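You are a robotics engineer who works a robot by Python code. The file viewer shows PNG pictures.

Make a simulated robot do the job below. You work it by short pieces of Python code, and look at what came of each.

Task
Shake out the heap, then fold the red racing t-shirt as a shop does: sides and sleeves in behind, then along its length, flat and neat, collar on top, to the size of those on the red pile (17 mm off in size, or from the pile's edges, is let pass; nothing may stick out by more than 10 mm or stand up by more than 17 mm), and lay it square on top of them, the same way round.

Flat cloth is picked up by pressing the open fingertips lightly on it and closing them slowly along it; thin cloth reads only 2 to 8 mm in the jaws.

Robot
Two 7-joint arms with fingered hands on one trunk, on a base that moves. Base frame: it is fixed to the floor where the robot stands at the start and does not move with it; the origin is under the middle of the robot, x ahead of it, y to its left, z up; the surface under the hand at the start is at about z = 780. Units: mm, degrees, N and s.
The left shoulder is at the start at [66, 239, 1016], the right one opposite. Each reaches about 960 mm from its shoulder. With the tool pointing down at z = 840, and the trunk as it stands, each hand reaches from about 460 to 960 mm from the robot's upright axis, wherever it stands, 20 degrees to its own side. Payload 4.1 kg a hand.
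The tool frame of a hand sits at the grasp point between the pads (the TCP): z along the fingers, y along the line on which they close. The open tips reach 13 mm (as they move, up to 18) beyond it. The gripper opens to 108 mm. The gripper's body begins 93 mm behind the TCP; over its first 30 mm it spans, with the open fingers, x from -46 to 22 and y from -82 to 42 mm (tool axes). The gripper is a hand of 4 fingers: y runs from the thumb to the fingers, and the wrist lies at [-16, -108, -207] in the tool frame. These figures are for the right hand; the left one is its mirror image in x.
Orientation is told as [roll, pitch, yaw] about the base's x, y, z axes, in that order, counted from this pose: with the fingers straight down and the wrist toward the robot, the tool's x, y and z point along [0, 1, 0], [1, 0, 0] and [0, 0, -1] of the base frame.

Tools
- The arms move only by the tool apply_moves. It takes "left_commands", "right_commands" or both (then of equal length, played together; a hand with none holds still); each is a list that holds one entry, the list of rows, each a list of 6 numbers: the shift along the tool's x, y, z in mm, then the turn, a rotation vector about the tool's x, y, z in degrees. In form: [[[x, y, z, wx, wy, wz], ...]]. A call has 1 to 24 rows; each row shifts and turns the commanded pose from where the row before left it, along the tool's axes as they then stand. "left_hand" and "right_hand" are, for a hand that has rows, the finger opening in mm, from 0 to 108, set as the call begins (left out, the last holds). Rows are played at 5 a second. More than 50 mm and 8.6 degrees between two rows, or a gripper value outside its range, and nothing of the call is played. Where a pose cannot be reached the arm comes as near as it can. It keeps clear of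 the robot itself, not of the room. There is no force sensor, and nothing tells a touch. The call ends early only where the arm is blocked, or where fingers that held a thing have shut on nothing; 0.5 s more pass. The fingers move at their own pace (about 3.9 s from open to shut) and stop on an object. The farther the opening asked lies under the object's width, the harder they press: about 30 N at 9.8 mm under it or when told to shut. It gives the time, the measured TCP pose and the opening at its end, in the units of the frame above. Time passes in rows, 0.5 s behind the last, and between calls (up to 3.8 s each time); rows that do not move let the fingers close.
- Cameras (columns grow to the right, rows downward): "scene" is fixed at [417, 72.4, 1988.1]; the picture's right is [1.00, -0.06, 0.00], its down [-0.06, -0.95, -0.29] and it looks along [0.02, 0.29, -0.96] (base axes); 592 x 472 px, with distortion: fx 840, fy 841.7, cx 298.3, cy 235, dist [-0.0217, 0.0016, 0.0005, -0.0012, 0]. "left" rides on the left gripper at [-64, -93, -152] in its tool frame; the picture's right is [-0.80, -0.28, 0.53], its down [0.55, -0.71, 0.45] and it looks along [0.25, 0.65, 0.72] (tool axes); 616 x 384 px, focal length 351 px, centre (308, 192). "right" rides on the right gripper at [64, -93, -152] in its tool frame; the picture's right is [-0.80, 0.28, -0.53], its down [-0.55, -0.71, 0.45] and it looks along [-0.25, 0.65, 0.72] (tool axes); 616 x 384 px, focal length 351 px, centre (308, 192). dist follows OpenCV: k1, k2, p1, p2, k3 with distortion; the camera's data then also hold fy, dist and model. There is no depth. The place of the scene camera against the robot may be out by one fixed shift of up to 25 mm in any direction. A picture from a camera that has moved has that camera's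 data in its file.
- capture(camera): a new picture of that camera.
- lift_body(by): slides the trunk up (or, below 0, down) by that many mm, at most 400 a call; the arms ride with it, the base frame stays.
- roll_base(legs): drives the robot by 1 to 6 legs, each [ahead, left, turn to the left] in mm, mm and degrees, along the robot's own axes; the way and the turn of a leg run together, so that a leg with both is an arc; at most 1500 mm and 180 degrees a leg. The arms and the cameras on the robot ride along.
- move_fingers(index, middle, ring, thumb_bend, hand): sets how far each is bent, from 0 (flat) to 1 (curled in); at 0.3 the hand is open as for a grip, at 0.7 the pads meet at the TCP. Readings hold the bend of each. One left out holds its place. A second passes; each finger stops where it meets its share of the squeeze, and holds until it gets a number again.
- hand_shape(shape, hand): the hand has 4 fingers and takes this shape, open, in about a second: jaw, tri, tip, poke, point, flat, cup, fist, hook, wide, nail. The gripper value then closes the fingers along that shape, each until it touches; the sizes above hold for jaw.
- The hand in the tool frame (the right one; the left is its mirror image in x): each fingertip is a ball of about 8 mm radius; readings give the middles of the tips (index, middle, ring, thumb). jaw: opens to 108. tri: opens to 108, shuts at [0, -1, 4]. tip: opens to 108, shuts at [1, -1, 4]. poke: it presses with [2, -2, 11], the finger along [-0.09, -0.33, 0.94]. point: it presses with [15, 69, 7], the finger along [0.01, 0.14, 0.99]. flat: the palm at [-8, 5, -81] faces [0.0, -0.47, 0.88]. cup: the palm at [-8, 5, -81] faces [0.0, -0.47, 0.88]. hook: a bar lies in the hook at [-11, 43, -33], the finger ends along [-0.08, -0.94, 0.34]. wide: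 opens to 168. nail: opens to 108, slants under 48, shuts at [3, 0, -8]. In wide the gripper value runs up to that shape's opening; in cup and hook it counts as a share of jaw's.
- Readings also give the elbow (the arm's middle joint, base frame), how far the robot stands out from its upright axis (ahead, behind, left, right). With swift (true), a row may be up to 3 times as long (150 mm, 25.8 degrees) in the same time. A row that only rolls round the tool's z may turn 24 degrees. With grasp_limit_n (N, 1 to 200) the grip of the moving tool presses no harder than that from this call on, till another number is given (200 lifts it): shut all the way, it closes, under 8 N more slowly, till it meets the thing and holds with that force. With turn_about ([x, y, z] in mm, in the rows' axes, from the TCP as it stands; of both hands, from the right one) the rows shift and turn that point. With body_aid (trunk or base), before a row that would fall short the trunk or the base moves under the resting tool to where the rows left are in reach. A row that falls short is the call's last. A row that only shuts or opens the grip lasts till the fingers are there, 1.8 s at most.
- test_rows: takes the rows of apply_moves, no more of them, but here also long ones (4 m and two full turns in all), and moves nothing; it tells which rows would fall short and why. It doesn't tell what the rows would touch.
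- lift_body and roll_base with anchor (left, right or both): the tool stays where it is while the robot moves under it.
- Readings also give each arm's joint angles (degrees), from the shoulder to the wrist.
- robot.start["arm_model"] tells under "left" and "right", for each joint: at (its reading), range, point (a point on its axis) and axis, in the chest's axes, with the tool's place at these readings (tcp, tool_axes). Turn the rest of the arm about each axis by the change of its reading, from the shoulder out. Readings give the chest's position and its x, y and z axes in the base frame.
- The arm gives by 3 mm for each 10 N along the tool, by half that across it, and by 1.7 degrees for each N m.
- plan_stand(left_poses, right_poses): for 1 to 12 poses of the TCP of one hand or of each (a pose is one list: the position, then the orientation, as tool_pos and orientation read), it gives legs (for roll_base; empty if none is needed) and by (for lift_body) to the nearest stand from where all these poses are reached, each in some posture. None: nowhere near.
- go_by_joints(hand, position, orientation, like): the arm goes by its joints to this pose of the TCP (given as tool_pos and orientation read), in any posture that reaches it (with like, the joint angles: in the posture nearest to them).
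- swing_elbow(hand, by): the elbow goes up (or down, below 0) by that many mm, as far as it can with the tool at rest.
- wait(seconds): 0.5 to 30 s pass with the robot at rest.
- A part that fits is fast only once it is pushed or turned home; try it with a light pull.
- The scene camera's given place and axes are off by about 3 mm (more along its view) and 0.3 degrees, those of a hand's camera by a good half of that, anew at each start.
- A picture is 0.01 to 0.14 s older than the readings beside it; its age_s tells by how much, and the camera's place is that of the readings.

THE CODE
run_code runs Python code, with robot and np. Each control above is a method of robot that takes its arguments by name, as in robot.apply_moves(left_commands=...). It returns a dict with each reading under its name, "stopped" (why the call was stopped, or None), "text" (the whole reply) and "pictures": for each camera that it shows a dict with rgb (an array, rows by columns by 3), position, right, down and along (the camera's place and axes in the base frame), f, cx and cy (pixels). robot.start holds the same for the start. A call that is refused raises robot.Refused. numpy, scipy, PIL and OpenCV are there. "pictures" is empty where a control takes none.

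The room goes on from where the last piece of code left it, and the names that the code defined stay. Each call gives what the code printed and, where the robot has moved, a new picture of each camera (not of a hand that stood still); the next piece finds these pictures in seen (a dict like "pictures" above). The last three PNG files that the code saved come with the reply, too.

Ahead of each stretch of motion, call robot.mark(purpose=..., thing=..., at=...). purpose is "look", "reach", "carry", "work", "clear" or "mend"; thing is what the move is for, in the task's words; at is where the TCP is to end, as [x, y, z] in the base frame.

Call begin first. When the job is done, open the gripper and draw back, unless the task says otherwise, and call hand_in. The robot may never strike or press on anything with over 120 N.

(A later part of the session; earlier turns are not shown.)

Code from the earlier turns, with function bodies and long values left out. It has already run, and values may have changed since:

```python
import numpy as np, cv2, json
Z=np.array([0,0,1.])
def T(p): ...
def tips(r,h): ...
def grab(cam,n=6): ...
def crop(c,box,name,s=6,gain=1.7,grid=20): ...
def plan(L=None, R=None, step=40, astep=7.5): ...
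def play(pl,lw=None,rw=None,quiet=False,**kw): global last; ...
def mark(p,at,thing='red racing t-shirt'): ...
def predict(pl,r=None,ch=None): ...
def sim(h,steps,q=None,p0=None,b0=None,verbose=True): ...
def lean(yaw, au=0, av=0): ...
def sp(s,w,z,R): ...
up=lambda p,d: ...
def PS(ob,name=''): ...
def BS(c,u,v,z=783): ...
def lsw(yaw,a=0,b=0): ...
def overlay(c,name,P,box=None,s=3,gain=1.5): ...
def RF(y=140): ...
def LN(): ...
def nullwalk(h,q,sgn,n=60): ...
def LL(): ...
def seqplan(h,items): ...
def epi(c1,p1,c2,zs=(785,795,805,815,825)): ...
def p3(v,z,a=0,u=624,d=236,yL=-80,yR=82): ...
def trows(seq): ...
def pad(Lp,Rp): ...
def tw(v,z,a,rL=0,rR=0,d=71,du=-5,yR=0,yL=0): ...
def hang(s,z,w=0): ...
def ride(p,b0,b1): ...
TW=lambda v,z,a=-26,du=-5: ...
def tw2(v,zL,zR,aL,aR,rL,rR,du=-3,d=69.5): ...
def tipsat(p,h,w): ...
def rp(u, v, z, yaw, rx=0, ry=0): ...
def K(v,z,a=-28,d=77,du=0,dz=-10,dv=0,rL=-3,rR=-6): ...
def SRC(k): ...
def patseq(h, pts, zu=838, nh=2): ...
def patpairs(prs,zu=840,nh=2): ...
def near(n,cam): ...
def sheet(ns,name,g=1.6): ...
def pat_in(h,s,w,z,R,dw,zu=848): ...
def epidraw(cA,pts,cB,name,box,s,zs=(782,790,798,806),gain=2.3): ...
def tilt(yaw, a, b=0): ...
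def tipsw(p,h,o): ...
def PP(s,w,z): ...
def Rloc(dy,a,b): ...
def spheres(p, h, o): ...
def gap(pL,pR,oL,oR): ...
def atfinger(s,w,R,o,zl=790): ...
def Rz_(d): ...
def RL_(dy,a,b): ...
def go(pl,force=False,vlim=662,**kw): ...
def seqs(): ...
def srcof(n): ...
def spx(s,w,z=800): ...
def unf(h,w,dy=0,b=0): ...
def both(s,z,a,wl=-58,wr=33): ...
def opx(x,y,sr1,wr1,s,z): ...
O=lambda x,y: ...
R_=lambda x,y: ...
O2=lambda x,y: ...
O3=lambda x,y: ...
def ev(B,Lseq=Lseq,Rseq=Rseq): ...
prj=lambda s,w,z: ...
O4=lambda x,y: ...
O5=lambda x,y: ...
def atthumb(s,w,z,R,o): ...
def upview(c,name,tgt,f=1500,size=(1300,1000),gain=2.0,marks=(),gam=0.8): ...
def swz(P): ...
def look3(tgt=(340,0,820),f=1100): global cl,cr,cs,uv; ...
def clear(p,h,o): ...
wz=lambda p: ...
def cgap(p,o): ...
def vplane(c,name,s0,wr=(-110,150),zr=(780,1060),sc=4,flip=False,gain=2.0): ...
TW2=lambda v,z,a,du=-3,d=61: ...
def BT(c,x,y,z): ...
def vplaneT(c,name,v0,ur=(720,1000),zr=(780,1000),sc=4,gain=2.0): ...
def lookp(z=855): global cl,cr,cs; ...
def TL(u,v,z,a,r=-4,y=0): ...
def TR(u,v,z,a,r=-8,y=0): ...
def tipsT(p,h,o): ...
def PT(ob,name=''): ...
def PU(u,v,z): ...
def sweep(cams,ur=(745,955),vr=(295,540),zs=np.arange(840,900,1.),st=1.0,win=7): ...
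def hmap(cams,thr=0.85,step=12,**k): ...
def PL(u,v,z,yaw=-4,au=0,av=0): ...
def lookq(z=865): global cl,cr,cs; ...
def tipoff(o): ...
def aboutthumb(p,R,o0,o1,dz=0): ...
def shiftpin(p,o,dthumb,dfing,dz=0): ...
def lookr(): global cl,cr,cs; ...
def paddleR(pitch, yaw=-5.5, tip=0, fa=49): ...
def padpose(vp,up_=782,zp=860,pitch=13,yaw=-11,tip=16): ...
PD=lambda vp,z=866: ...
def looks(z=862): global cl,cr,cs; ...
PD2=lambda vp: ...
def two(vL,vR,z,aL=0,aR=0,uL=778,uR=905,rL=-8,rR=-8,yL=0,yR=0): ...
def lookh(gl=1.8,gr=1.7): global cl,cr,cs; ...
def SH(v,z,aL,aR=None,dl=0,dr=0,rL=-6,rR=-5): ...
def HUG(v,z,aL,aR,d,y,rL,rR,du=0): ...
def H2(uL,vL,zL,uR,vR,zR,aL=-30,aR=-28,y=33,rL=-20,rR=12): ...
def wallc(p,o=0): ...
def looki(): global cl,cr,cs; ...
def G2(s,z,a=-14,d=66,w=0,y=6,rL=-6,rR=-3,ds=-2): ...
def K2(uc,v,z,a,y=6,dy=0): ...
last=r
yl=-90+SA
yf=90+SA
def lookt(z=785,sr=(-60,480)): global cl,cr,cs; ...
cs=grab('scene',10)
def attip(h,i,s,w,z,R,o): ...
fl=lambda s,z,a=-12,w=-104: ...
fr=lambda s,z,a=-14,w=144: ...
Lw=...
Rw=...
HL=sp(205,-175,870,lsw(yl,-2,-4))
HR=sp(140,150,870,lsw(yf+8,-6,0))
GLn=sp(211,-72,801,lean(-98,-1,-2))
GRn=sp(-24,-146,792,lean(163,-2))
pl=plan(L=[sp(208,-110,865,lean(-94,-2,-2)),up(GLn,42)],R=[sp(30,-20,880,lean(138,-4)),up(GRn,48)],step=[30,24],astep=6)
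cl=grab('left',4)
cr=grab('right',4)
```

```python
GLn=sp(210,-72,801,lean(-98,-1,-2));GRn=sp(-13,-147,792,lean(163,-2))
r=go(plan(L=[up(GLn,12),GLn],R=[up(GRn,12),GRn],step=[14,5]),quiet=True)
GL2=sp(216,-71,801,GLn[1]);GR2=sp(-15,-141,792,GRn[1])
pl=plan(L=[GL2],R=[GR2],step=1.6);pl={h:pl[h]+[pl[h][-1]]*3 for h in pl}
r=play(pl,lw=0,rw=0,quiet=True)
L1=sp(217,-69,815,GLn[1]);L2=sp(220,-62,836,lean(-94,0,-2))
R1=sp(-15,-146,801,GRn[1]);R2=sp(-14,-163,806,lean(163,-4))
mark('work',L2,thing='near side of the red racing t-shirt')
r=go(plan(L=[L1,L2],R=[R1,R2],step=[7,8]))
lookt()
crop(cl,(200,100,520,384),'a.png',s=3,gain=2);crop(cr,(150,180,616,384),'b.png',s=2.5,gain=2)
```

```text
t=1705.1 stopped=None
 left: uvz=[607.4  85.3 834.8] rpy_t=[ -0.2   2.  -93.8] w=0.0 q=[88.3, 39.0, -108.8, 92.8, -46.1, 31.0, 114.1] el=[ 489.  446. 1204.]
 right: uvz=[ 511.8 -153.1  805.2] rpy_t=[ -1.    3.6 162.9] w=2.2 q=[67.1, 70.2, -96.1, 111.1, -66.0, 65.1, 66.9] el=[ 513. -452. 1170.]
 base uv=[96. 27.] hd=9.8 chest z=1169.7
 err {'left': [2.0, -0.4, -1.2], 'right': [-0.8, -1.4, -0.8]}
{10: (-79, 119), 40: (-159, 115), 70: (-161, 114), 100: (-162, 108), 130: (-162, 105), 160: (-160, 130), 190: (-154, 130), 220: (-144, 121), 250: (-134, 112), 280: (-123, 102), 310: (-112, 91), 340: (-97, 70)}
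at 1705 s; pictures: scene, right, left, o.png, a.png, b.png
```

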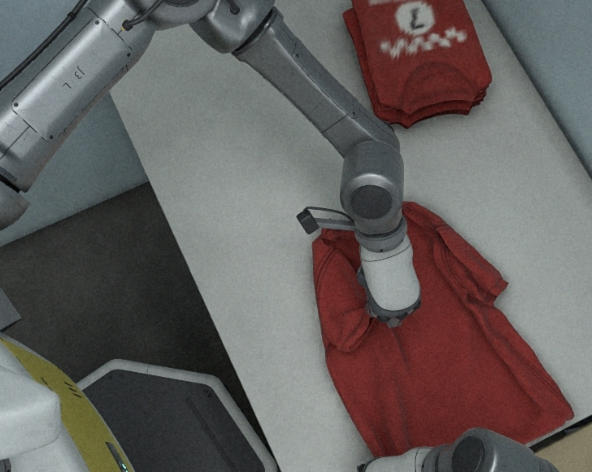

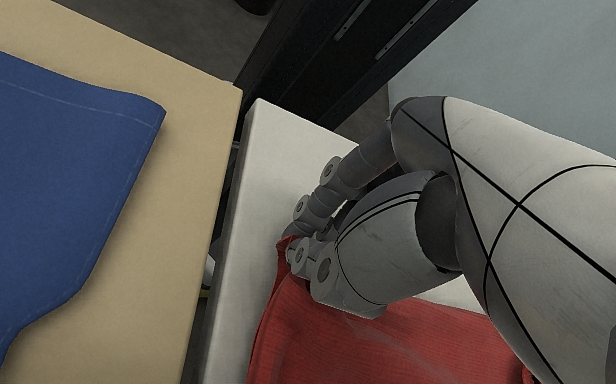

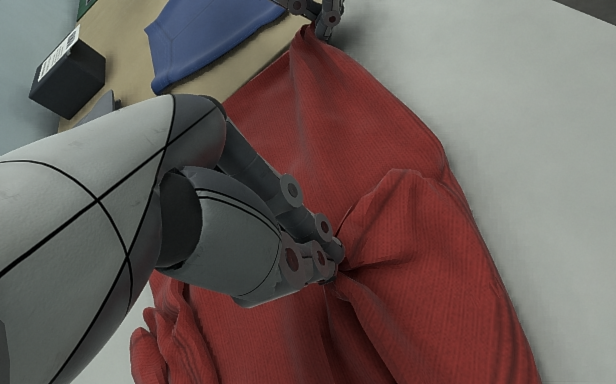

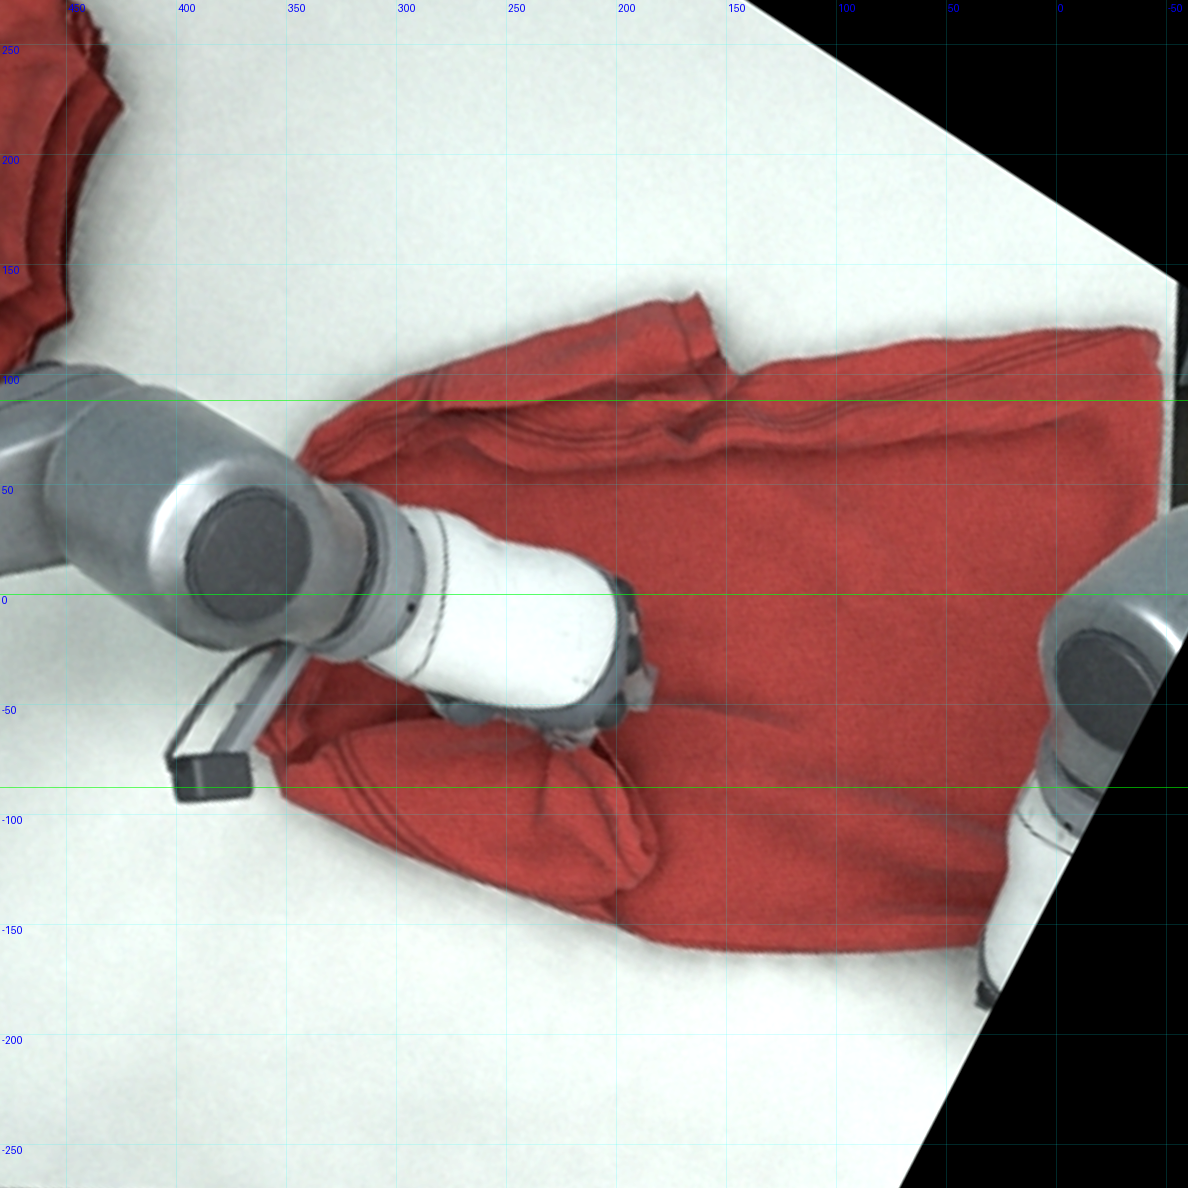

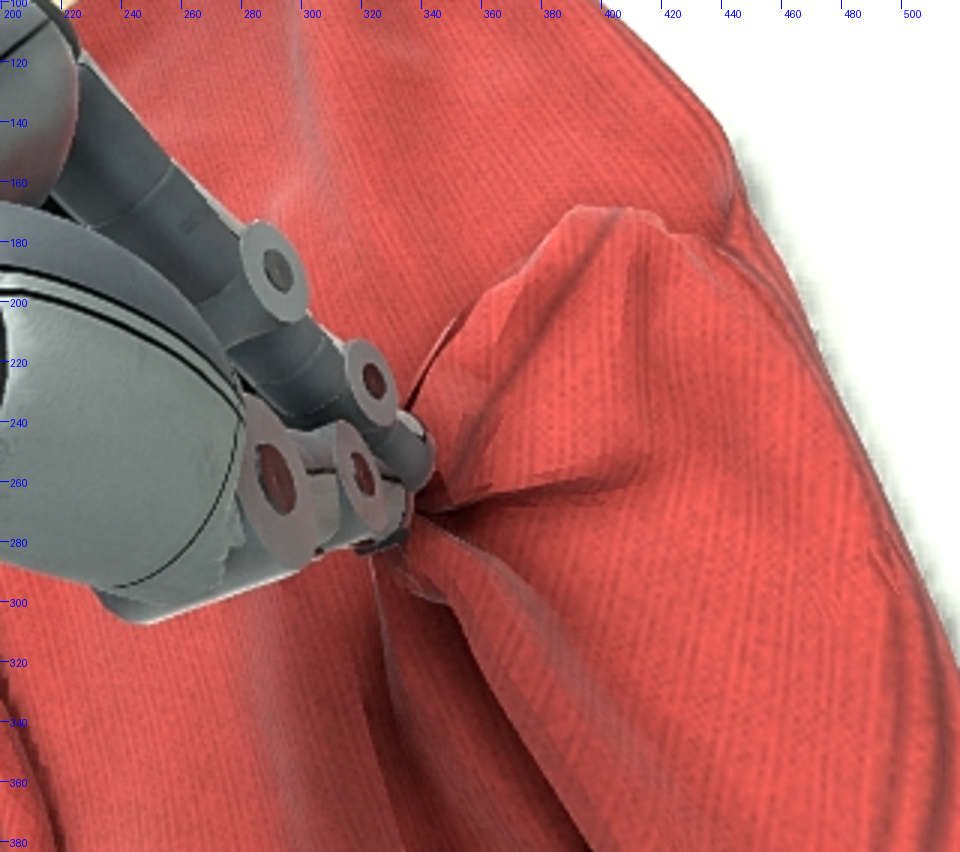

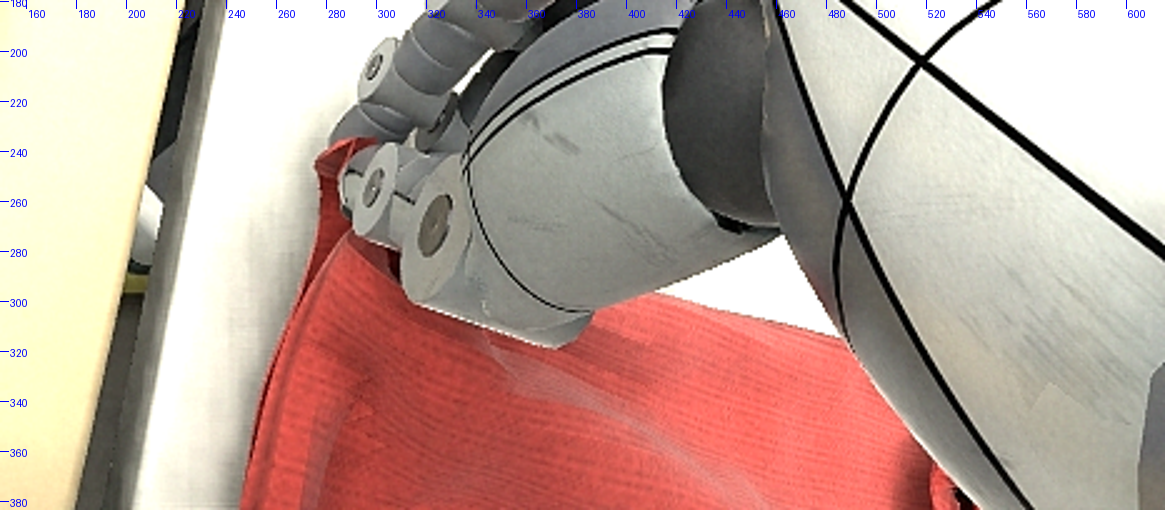

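```python
cl=grab('left',10);cs=grab('scene',10)
crop(cl,(270,200,420,384),'a.png',s=6,gain=2.8,grid=10)
crop(cs,(310,210,460,380),'b.png',s=6,gain=2.4,grid=10)
print([T(x).round(1).tolist() for x in tips(last,'left')],last['left_opening'] if 'left_opening' in last else '')
```

```text
[[596.7, 83.8, 830.6], [616.5, 79.6, 829.5], [634.4, 82.7, 834.8], [604.7, 88.4, 831.8]]
at 1705 s; pictures: a.png, b.png
```

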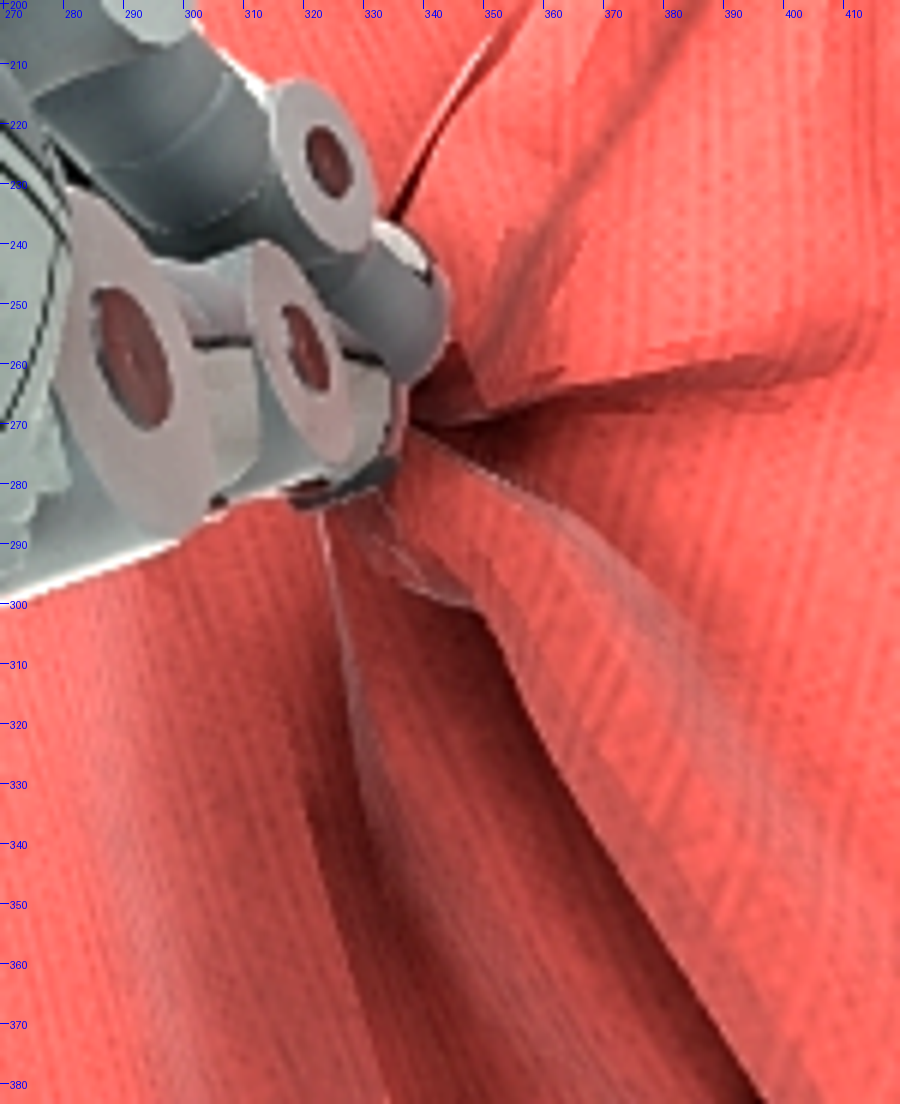

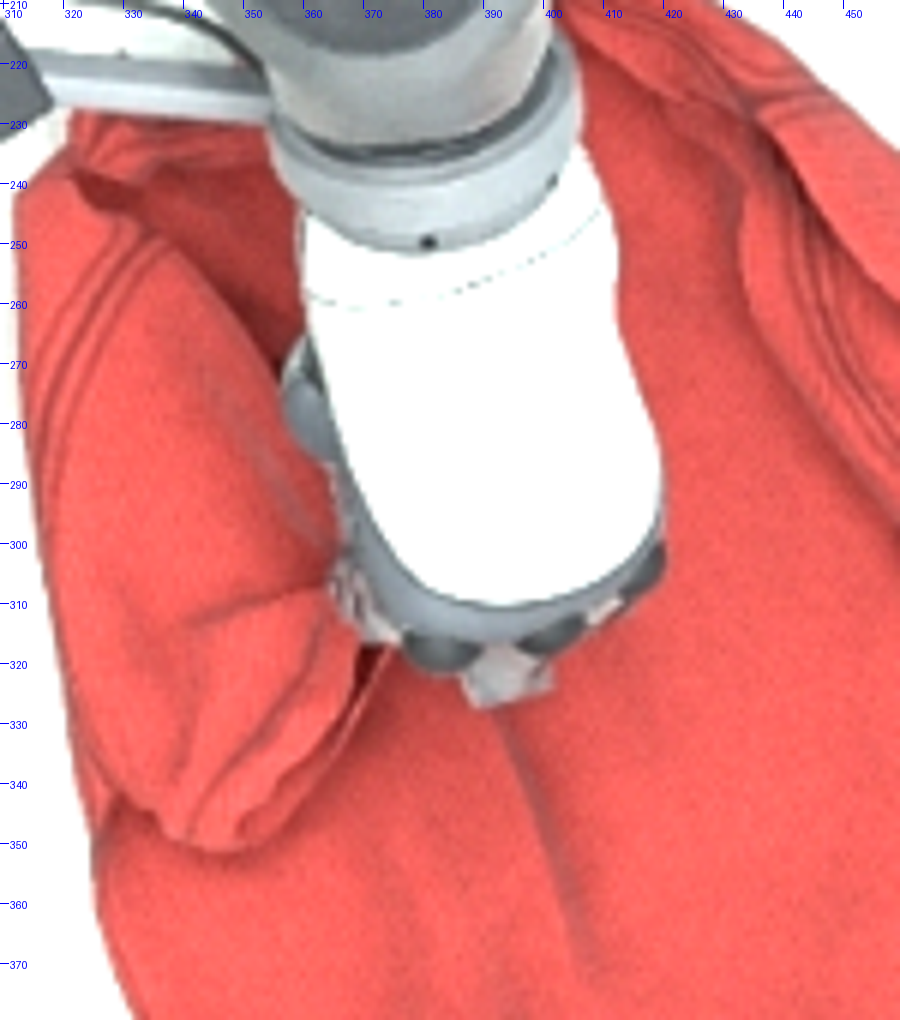

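```python
Lw=[sp(226,-42,848,lean(-86,0,-2)),sp(233,-20,853,lean(-76,-2,-2))]
Rw=[sp(-15,-150,828,lean(163,0)),sp(-16,-125,840,lean(163,5))]
pl=plan(L=Lw,R=Rw,step=11,astep=4);predict(pl)
r=go(pl)
lookt()
crop(cl,(200,0,560,384),'a.png',s=2.6,gain=2.2)
```

```text
left q [  94.   41. -115.   94.  -47.   19.  129.] elbow [ 487.  445. 1242.] vmax 448.0 zmin 1208.0 err 0.0
right q [ 69.  67. -94. 100. -54.  78.  60.] elbow [ 531. -437. 1169.] vmax -437.0 zmin 1169.0 err 0.0
t=1707.1 stopped=None
 left: uvz=[648.8  99.9 851.6] rpy_t=[  2.4   1.5 -75.9] w=0.0 q=[94.6, 40.6, -115.5, 94.3, -46.8, 18.6, 130.0] el=[ 486.  444. 1244.]
 right: uvz=[ 551.  -153.1  839.2] rpy_t=[  1.6  -4.9 162.8] w=2.2 q=[69.1, 67.6, -94.0, 100.1, -54.6, 77.7, 60.0] el=[ 526. -437. 1172.]
 base uv=[96. 27.] hd=9.8 chest z=1169.7
 err {'left': [1.9, -0.2, -1.4], 'right': [0.3, -0.8, -0.8]}
{10: (-13, 120), 40: (-124, 115), 70: (-127, 115), 100: (-127, 108), 130: (-126, 105), 160: (-125, 130), 190: (-121, 130), 220: (-116, 121), 250: (-113, 112), 280: (-107, 102), 310: (-100, 90), 340: (-94, -8)}
at 1707 s; pictures: scene, right, left, o.png, a.png
```

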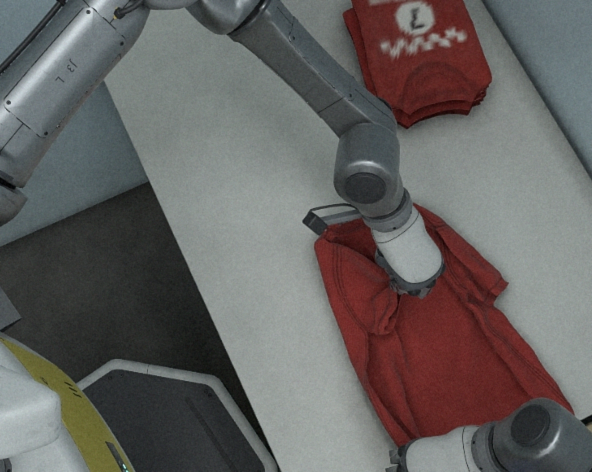

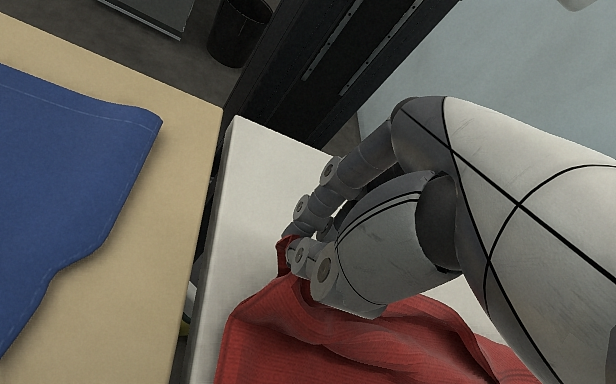

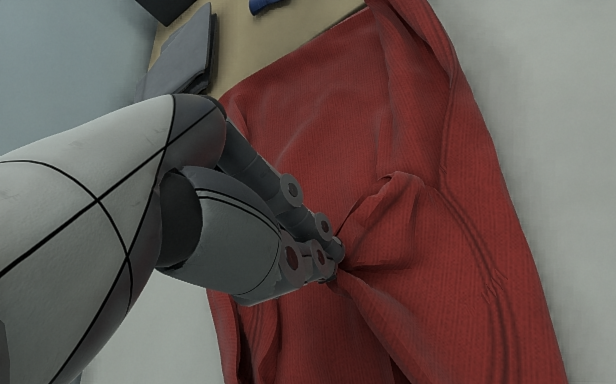

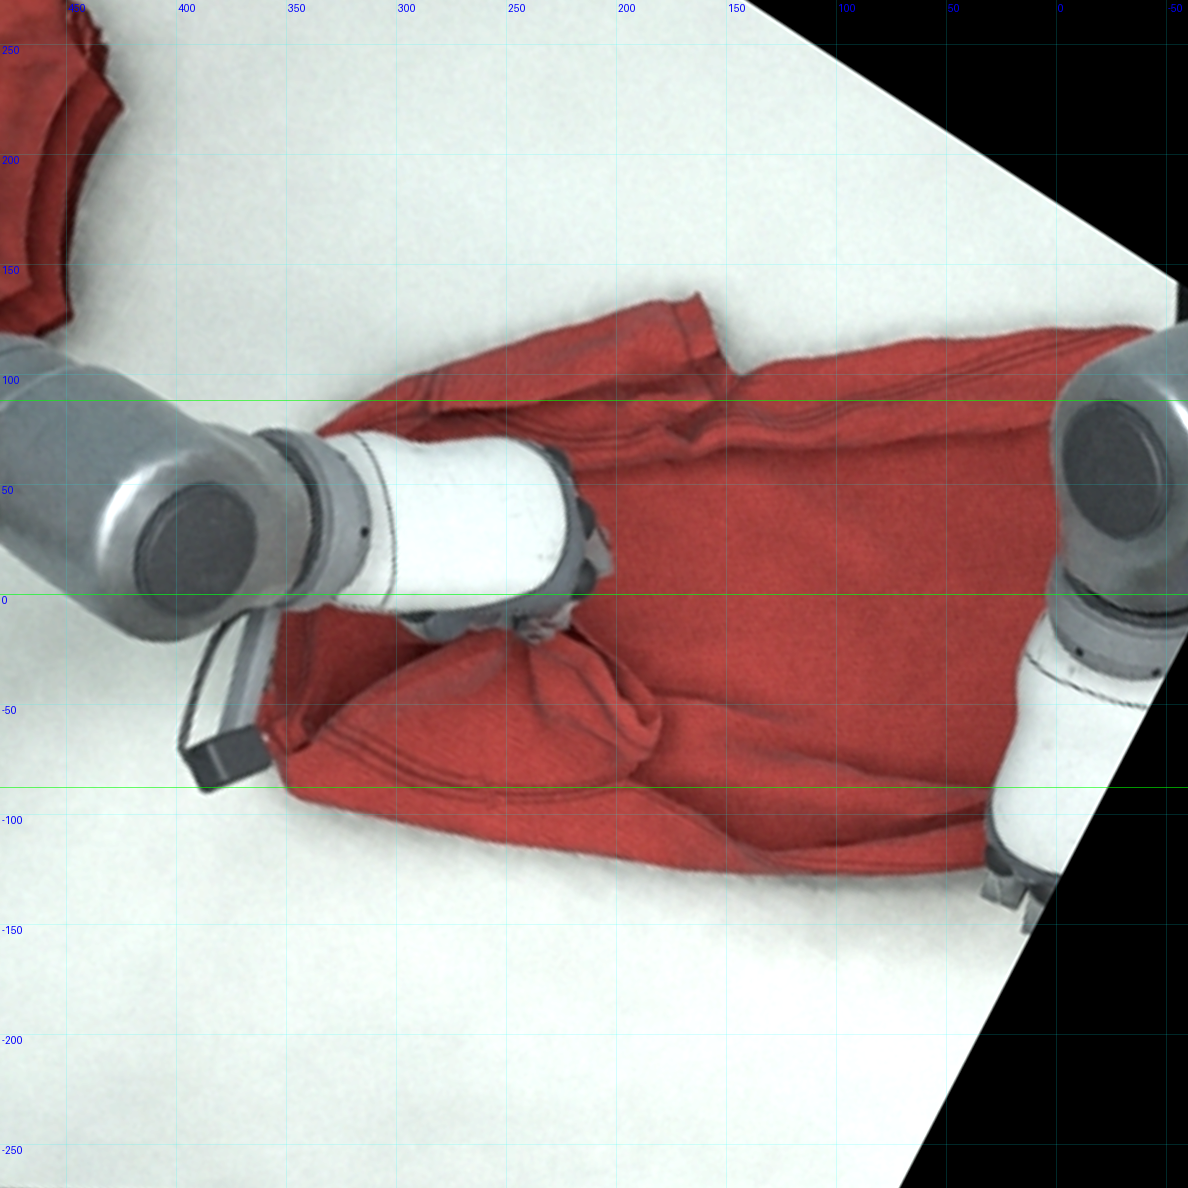

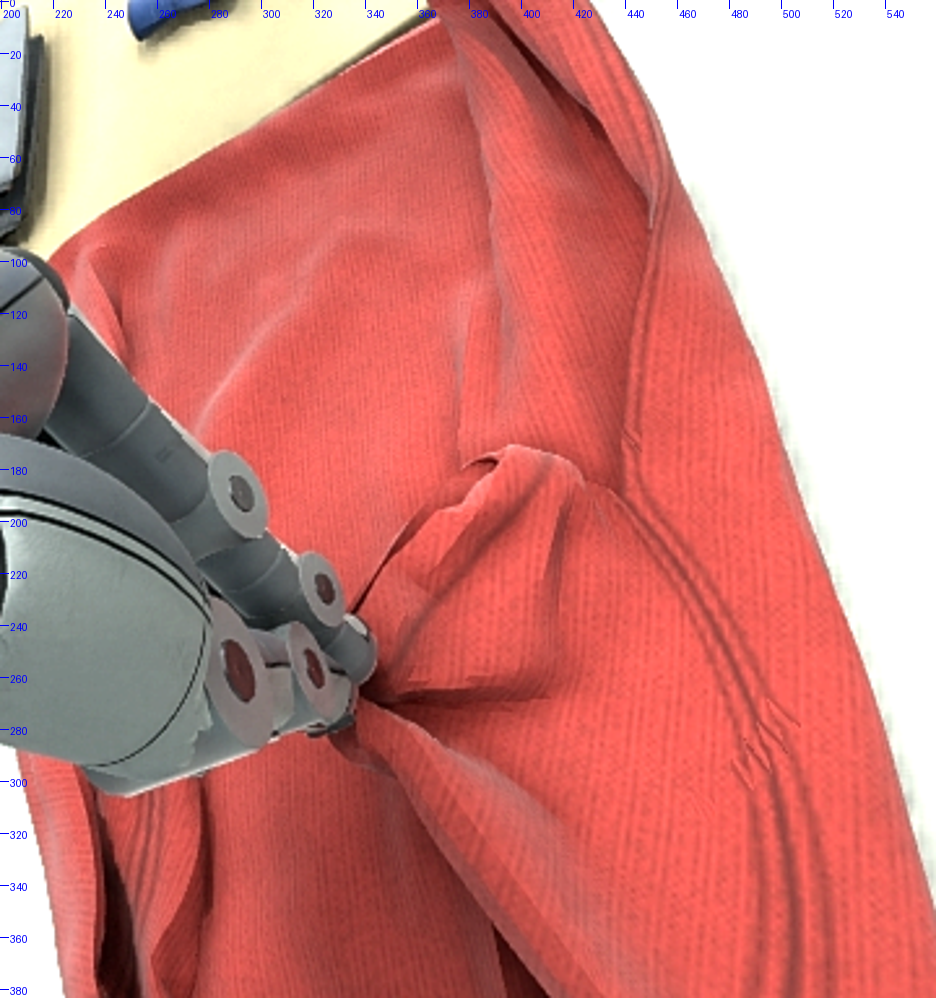

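```python
Lw=[sp(239,4,843,lean(-66,-4,-2)),sp(245,25,820,lean(-58,-6,-2))]
Rw=[sp(-17,-96,835,lean(163,10)),sp(-18,-71,814,lean(163,14))]
pl=plan(L=Lw,R=Rw,step=10,astep=4);predict(pl)
mark('work',Lw[-1],thing='near side of the red racing t-shirt')
r=go(pl)
lookt()
crop(cl,(200,0,616,384),'a.png',s=2.4,gain=2.2);crop(cr,(150,130,616,384),'b.png',s=2.4,gain=2)
```

```text
left q [  99.   35. -129.   93.  -45.   -1.  145.] elbow [ 502.  407. 1261.] vmax 441.0 zmin 1247.0 err 0.0
right q [ 68.  58. -95.  79. -48.  90.  51.] elbow [ 558. -392. 1132.] vmax -392.0 zmin 1132.0 err 0.0
t=1709.9 stopped=None
 left: uvz=[692.7 113.6 819. ] rpy_t=[  6.1  -1.3 -58.2] w=0.0 q=[99.8, 34.7, -129.9, 92.6, -44.7, -1.4, 145.4] el=[ 500.  405. 1265.]
 right: uvz=[ 604.9 -153.5  813.2] rpy_t=[  4.2 -13.  162.5] w=2.2 q=[67.9, 58.2, -95.8, 79.4, -47.9, 89.1, 50.3] el=[ 554. -392. 1138.]
 base uv=[96. 27.] hd=9.8 chest z=1171.2
 err {'left': [1.3, -0.1, -1.0], 'right': [0.2, -1.0, -0.8]}
{10: (-101, 120), 40: (-96, 115), 70: (-91, 115), 100: (-93, 108), 130: (-95, 105), 160: (-95, 130), 190: (-94, 130), 220: (-93, 121), 250: (-94, 112), 280: (-92, 6), 310: (-89, 10)}
at 1711 s; pictures: scene, right, left, o.png, a.png, b.png
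```

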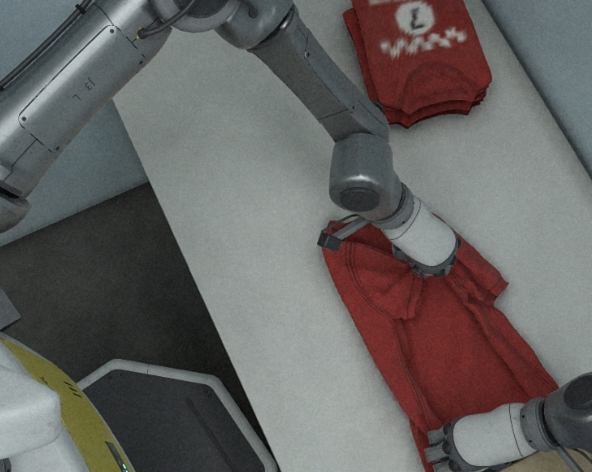

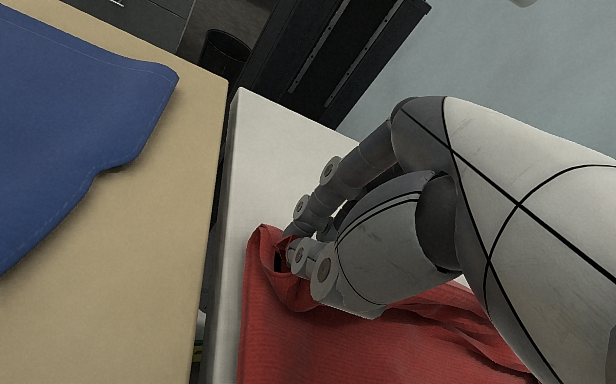

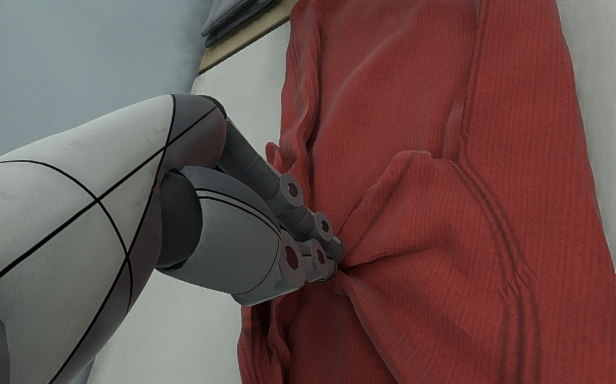

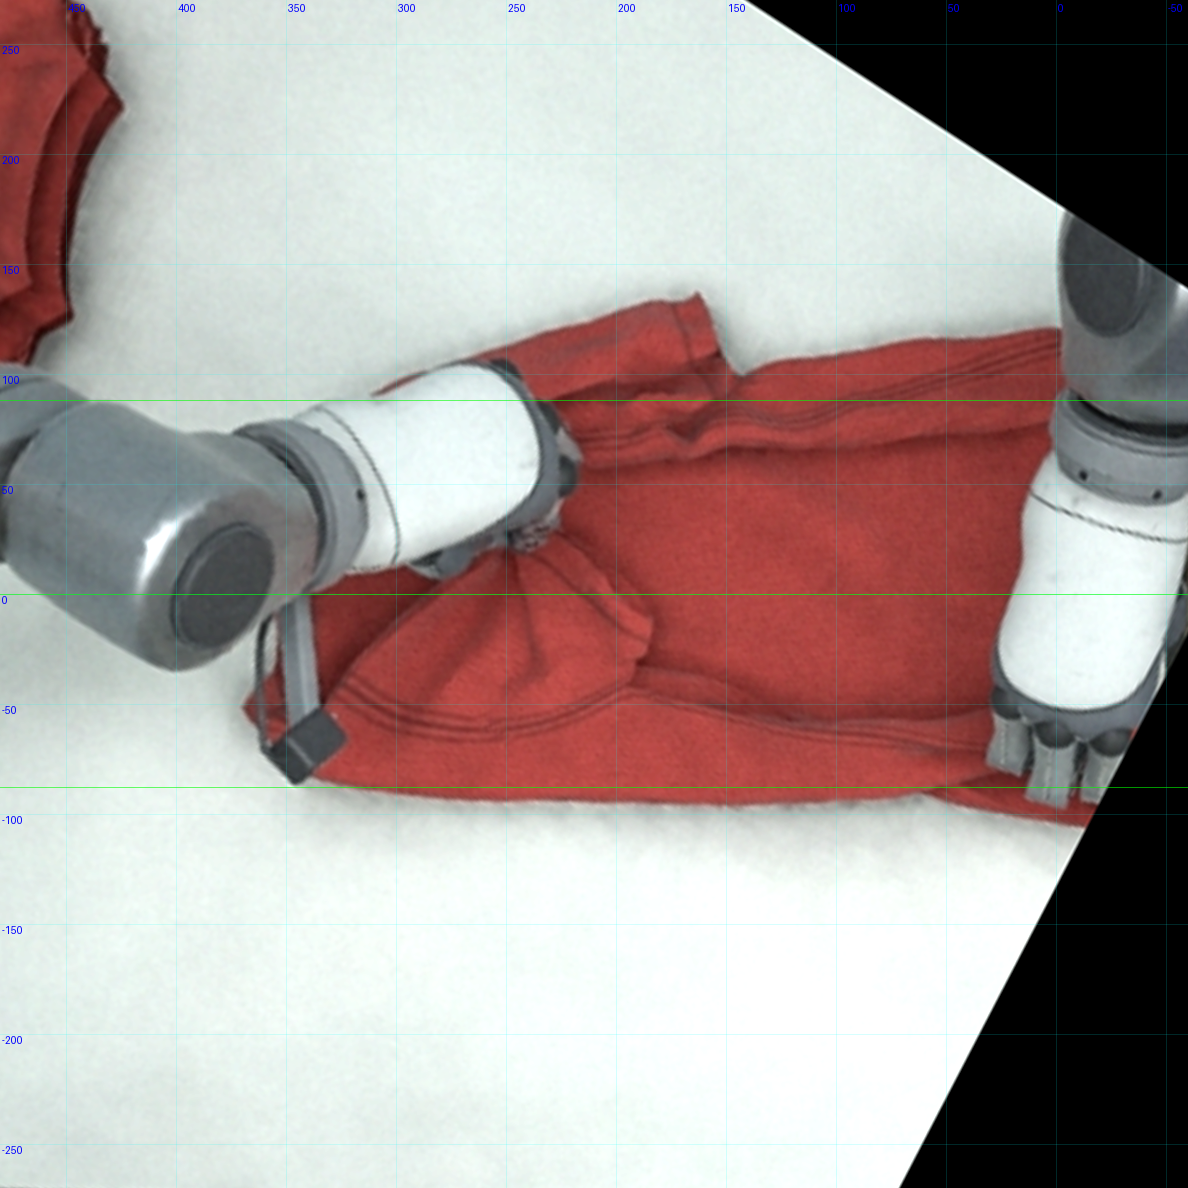

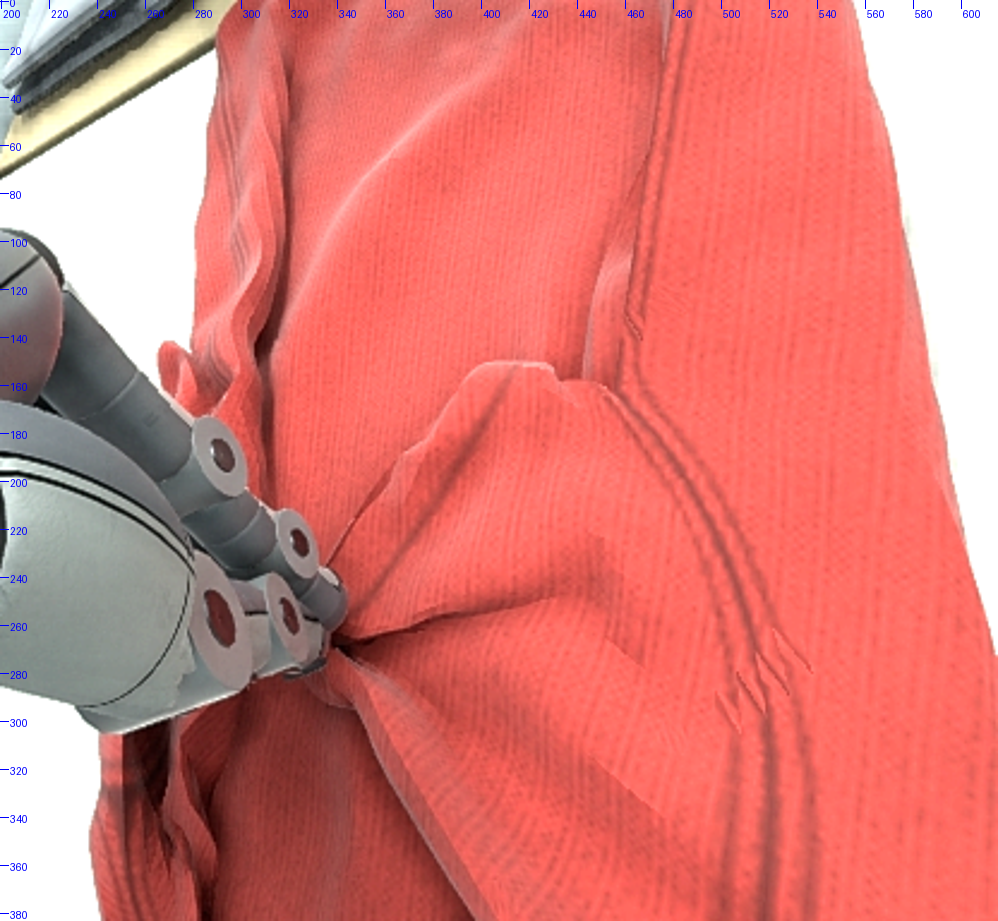

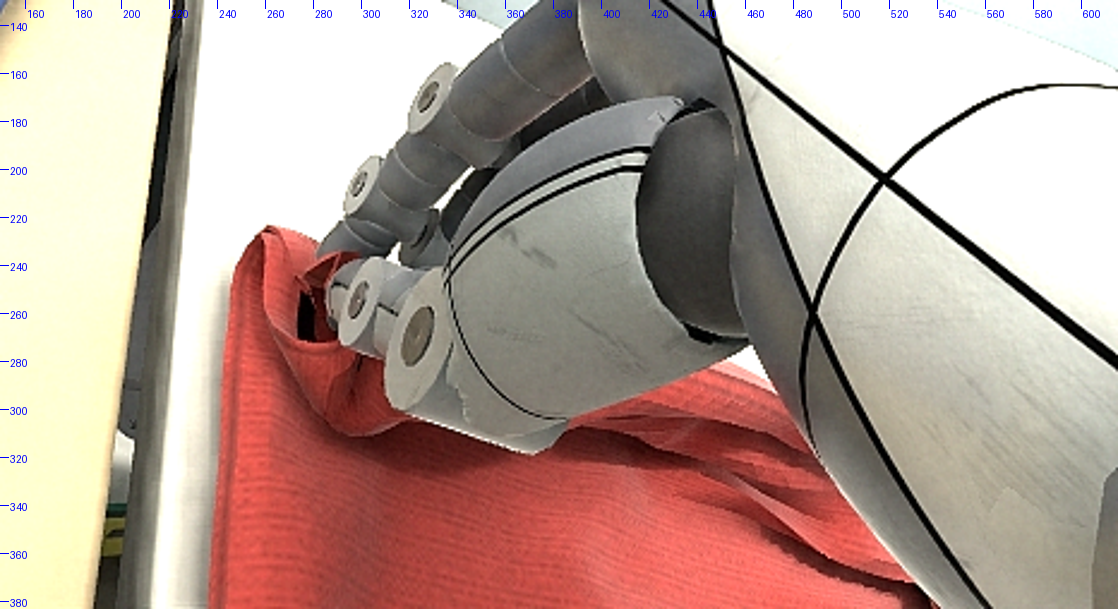

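```python
RL5=lean(-58,-4,-1)
L5=sp(245,27,806,RL5);R5=sp(-21,-54,807,lean(163,15))
go(plan(L=[sp(245,27,813,RL5),L5],R=[sp(-20,-56,813,lean(163,15)),R5],step=[5,4]),quiet=True)
e=np.array([-0.87,0.5])
Lw=[L5]*3+[sp(245+e[0]*k,27+e[1]*k,z,RL5) for k,z in [(3,806),(8,806),(14,806),(20,807),(24,816),(25,834),(22,856)]]
Rw=[R5]*3+[sp(-21,w,z,lean(163,a)) for w,z,a in [(-50,806,9),(-43,805,3),(-35,805,-2),(-27,805,-6),(-20,808,-8),(-16,826,-8),(-10,850,-6)]]
mark('clear',Rw[-1],thing='near side of the red racing t-shirt')
r=go({'left':Lw,'right':Rw},lw=26,rw=26,quiet=True)
HL=sp(200,70,880,lean(-80,-4,0));HR=sp(-28,112,852,lean(160,2))
pl=plan(L=[HL],R=[HR],step=22,astep=5);predict(pl)
mark('reach',HR,thing='far sleeve and hem corner of the red racing t-shirt')
r=go(pl)
lookt()
crop(cl,(200,0,616,384),'a.png',s=2.4,gain=2.2);crop(cr,(150,100,616,384),'b.png',s=2.4,gain=2)
```

```text
left q [  91.   34. -106.   74.  -37.   32.  115.] elbow [ 509.  407. 1209.] vmax 417.0 zmin 1209.0 err 0.0
right q [ 76.  43. -97.  37. -48. 102.  34.] elbow [ 601. -294. 1138.] vmax -294.0 zmin 1138.0 err 0.0
t=1718.2 stopped=None
 left: uvz=[739.1  70.5 879.1] rpy_t=[  4.   -0.5 -79.8] w=27.4 q=[89.7, 33.7, -104.2, 74.3, -41.2, 33.2, 117.8] el=[ 505.  411. 1205.]
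 right: uvz=[ 788.7 -156.5  851.6] rpy_t=[  0.6  -2.  160.1] w=23.0 q=[75.6, 44.1, -95.9, 38.2, -48.7, 102.1, 34.3] el=[ 597. -296. 1141.]
 base uv=[96. 27.] hd=9.8 chest z=1169.5
 err {'left': [1.2, 0.2, -0.9], 'right': [0.8, -0.4, -0.4]}
{10: (-85, 106), 40: (-84, 119), 70: (-82, 117), 100: (-84, 110), 130: (-89, 106), 160: (-91, 116), 190: (-92, 84), 220: (-92, 99), 250: (-94, 89), 280: (-93, 95), 310: (-90, 90), 340: (-85, 67)}
at 1718 s; pictures: scene, right, left, o.png, a.png, b.png
```

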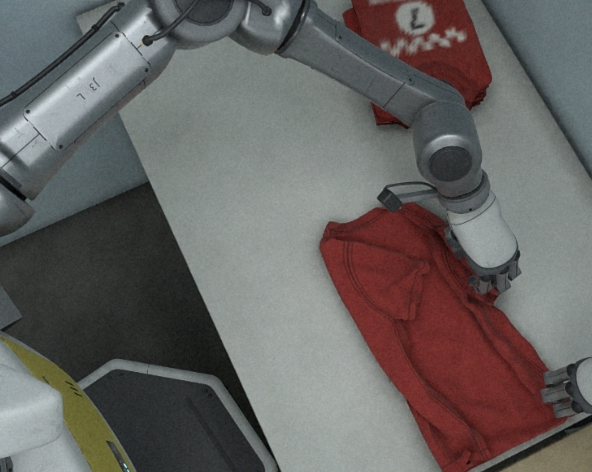

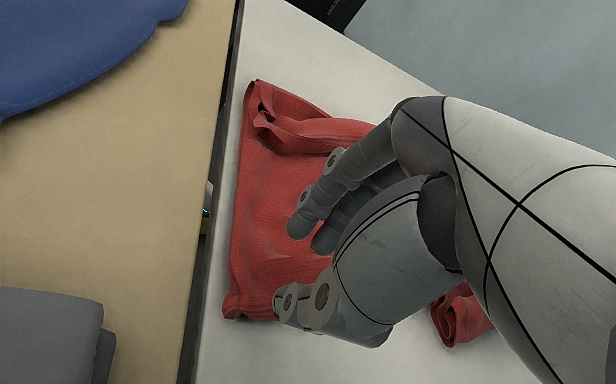

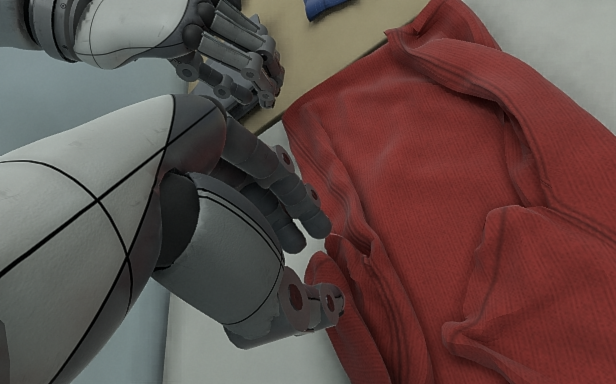

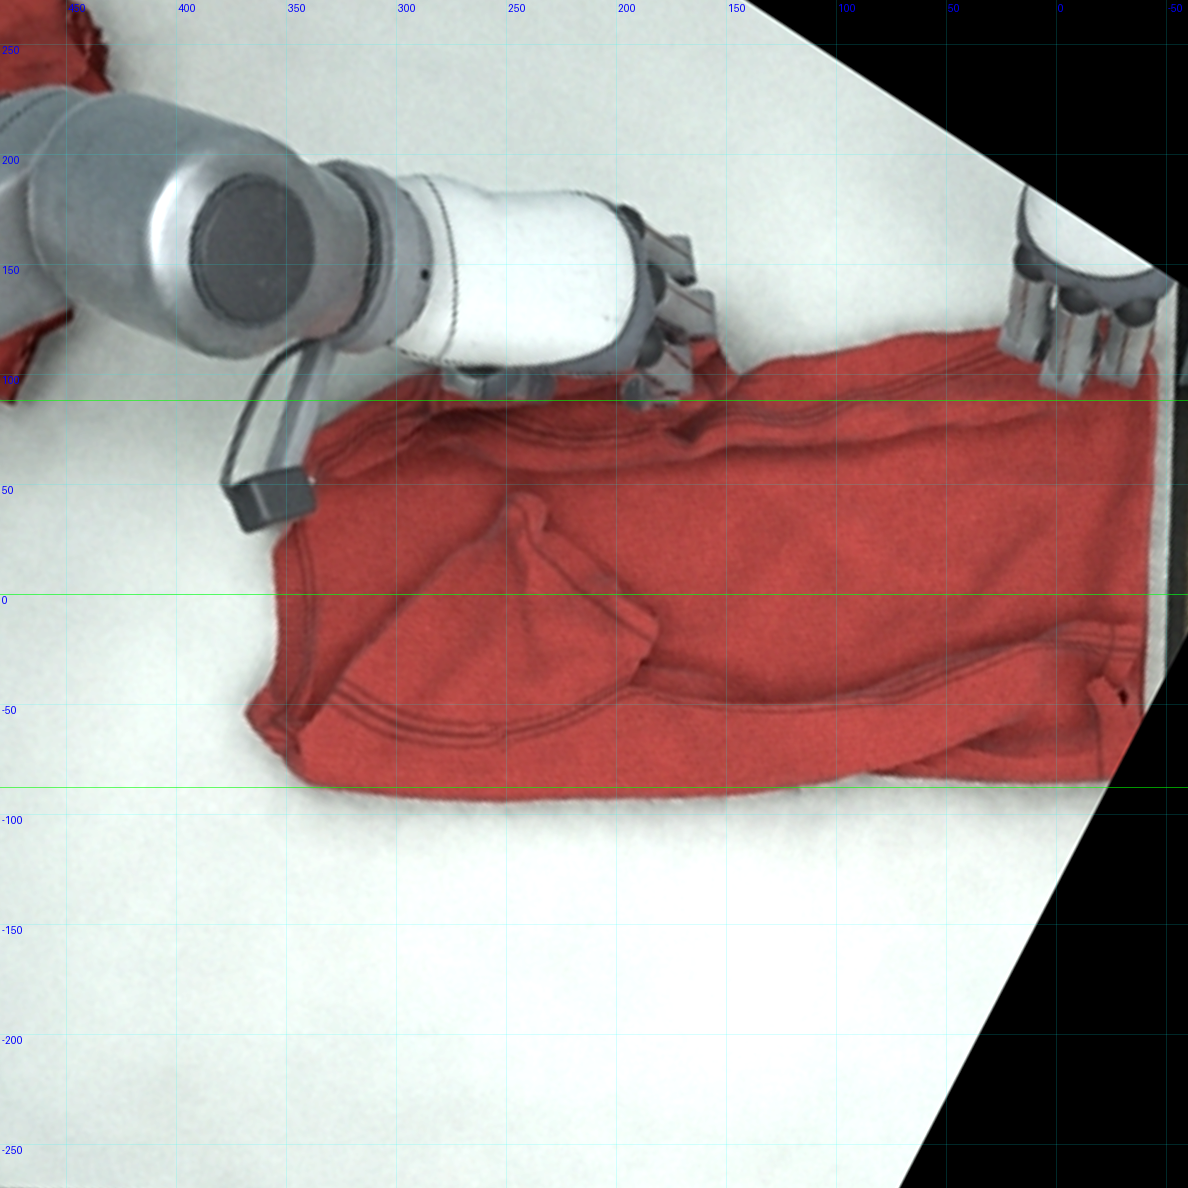

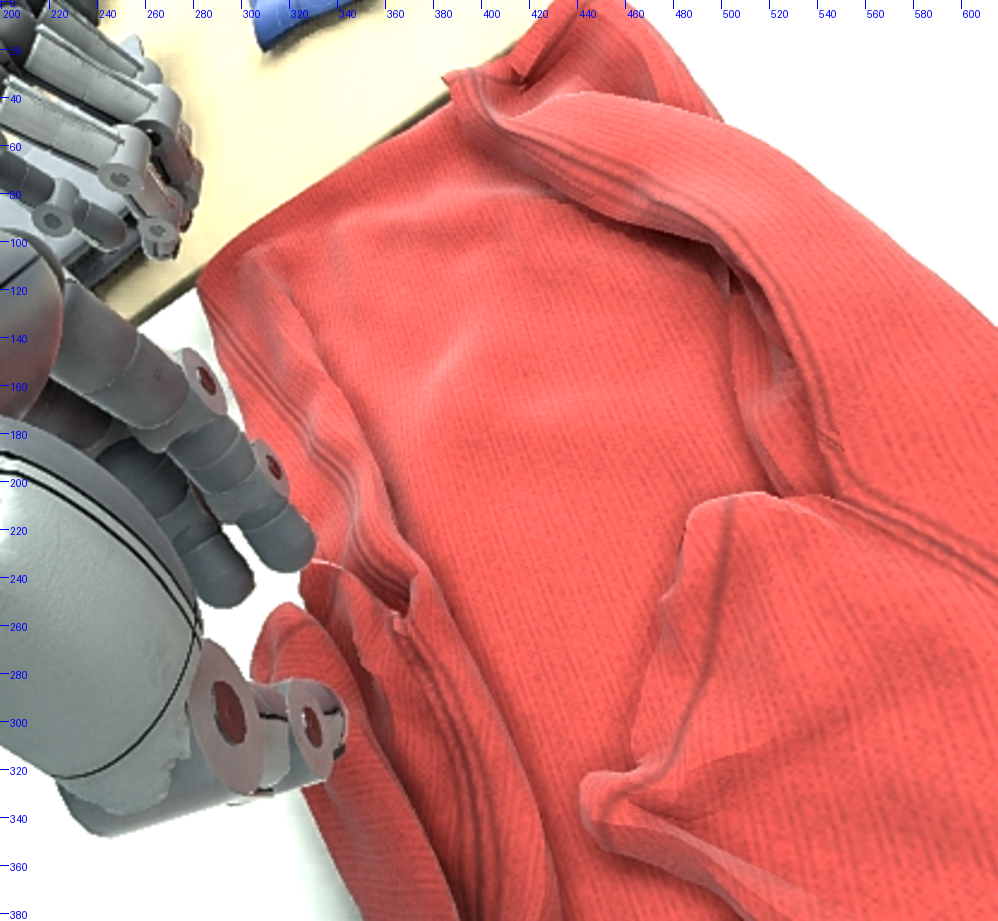

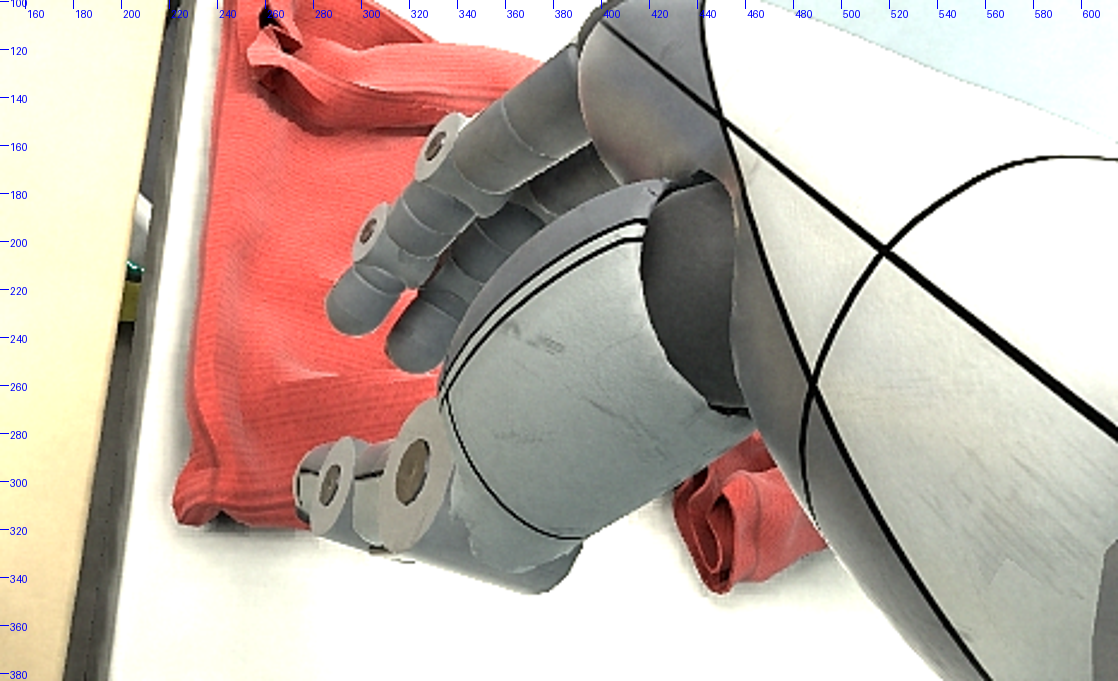

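```python
cr=grab('right',10);cl=grab('left',10)
crop(cr,(230,65,390,175),'b.png',s=7.5,gain=2.4,grid=10)
crop(cl,(370,0,560,130),'a.png',s=6.3,gain=2.2,grid=10)
PS([(cr,253,125),(cl,385,31)],'corner');PS([(cr,262,106),(cl,416,32)],'pleat');PS([(cr,258,80),(cl,440,0)],'crease')
```

```text
corner [-39.7 -17.7] [ 658.6 -172.3  806.3] [[0.2, 1.5], [0.3, -1.3]]
pleat [-27.5 -44.8] [ 631.2 -161.1  797.8] [[0.7, 8.1], [1.8, -7.9]]
crease [-35.1 -73.3] [ 603.  -169.6  803.2] [[0.1, 4.3], [0.9, -4.5]]
at 1718 s; pictures: b.png, a.png
```

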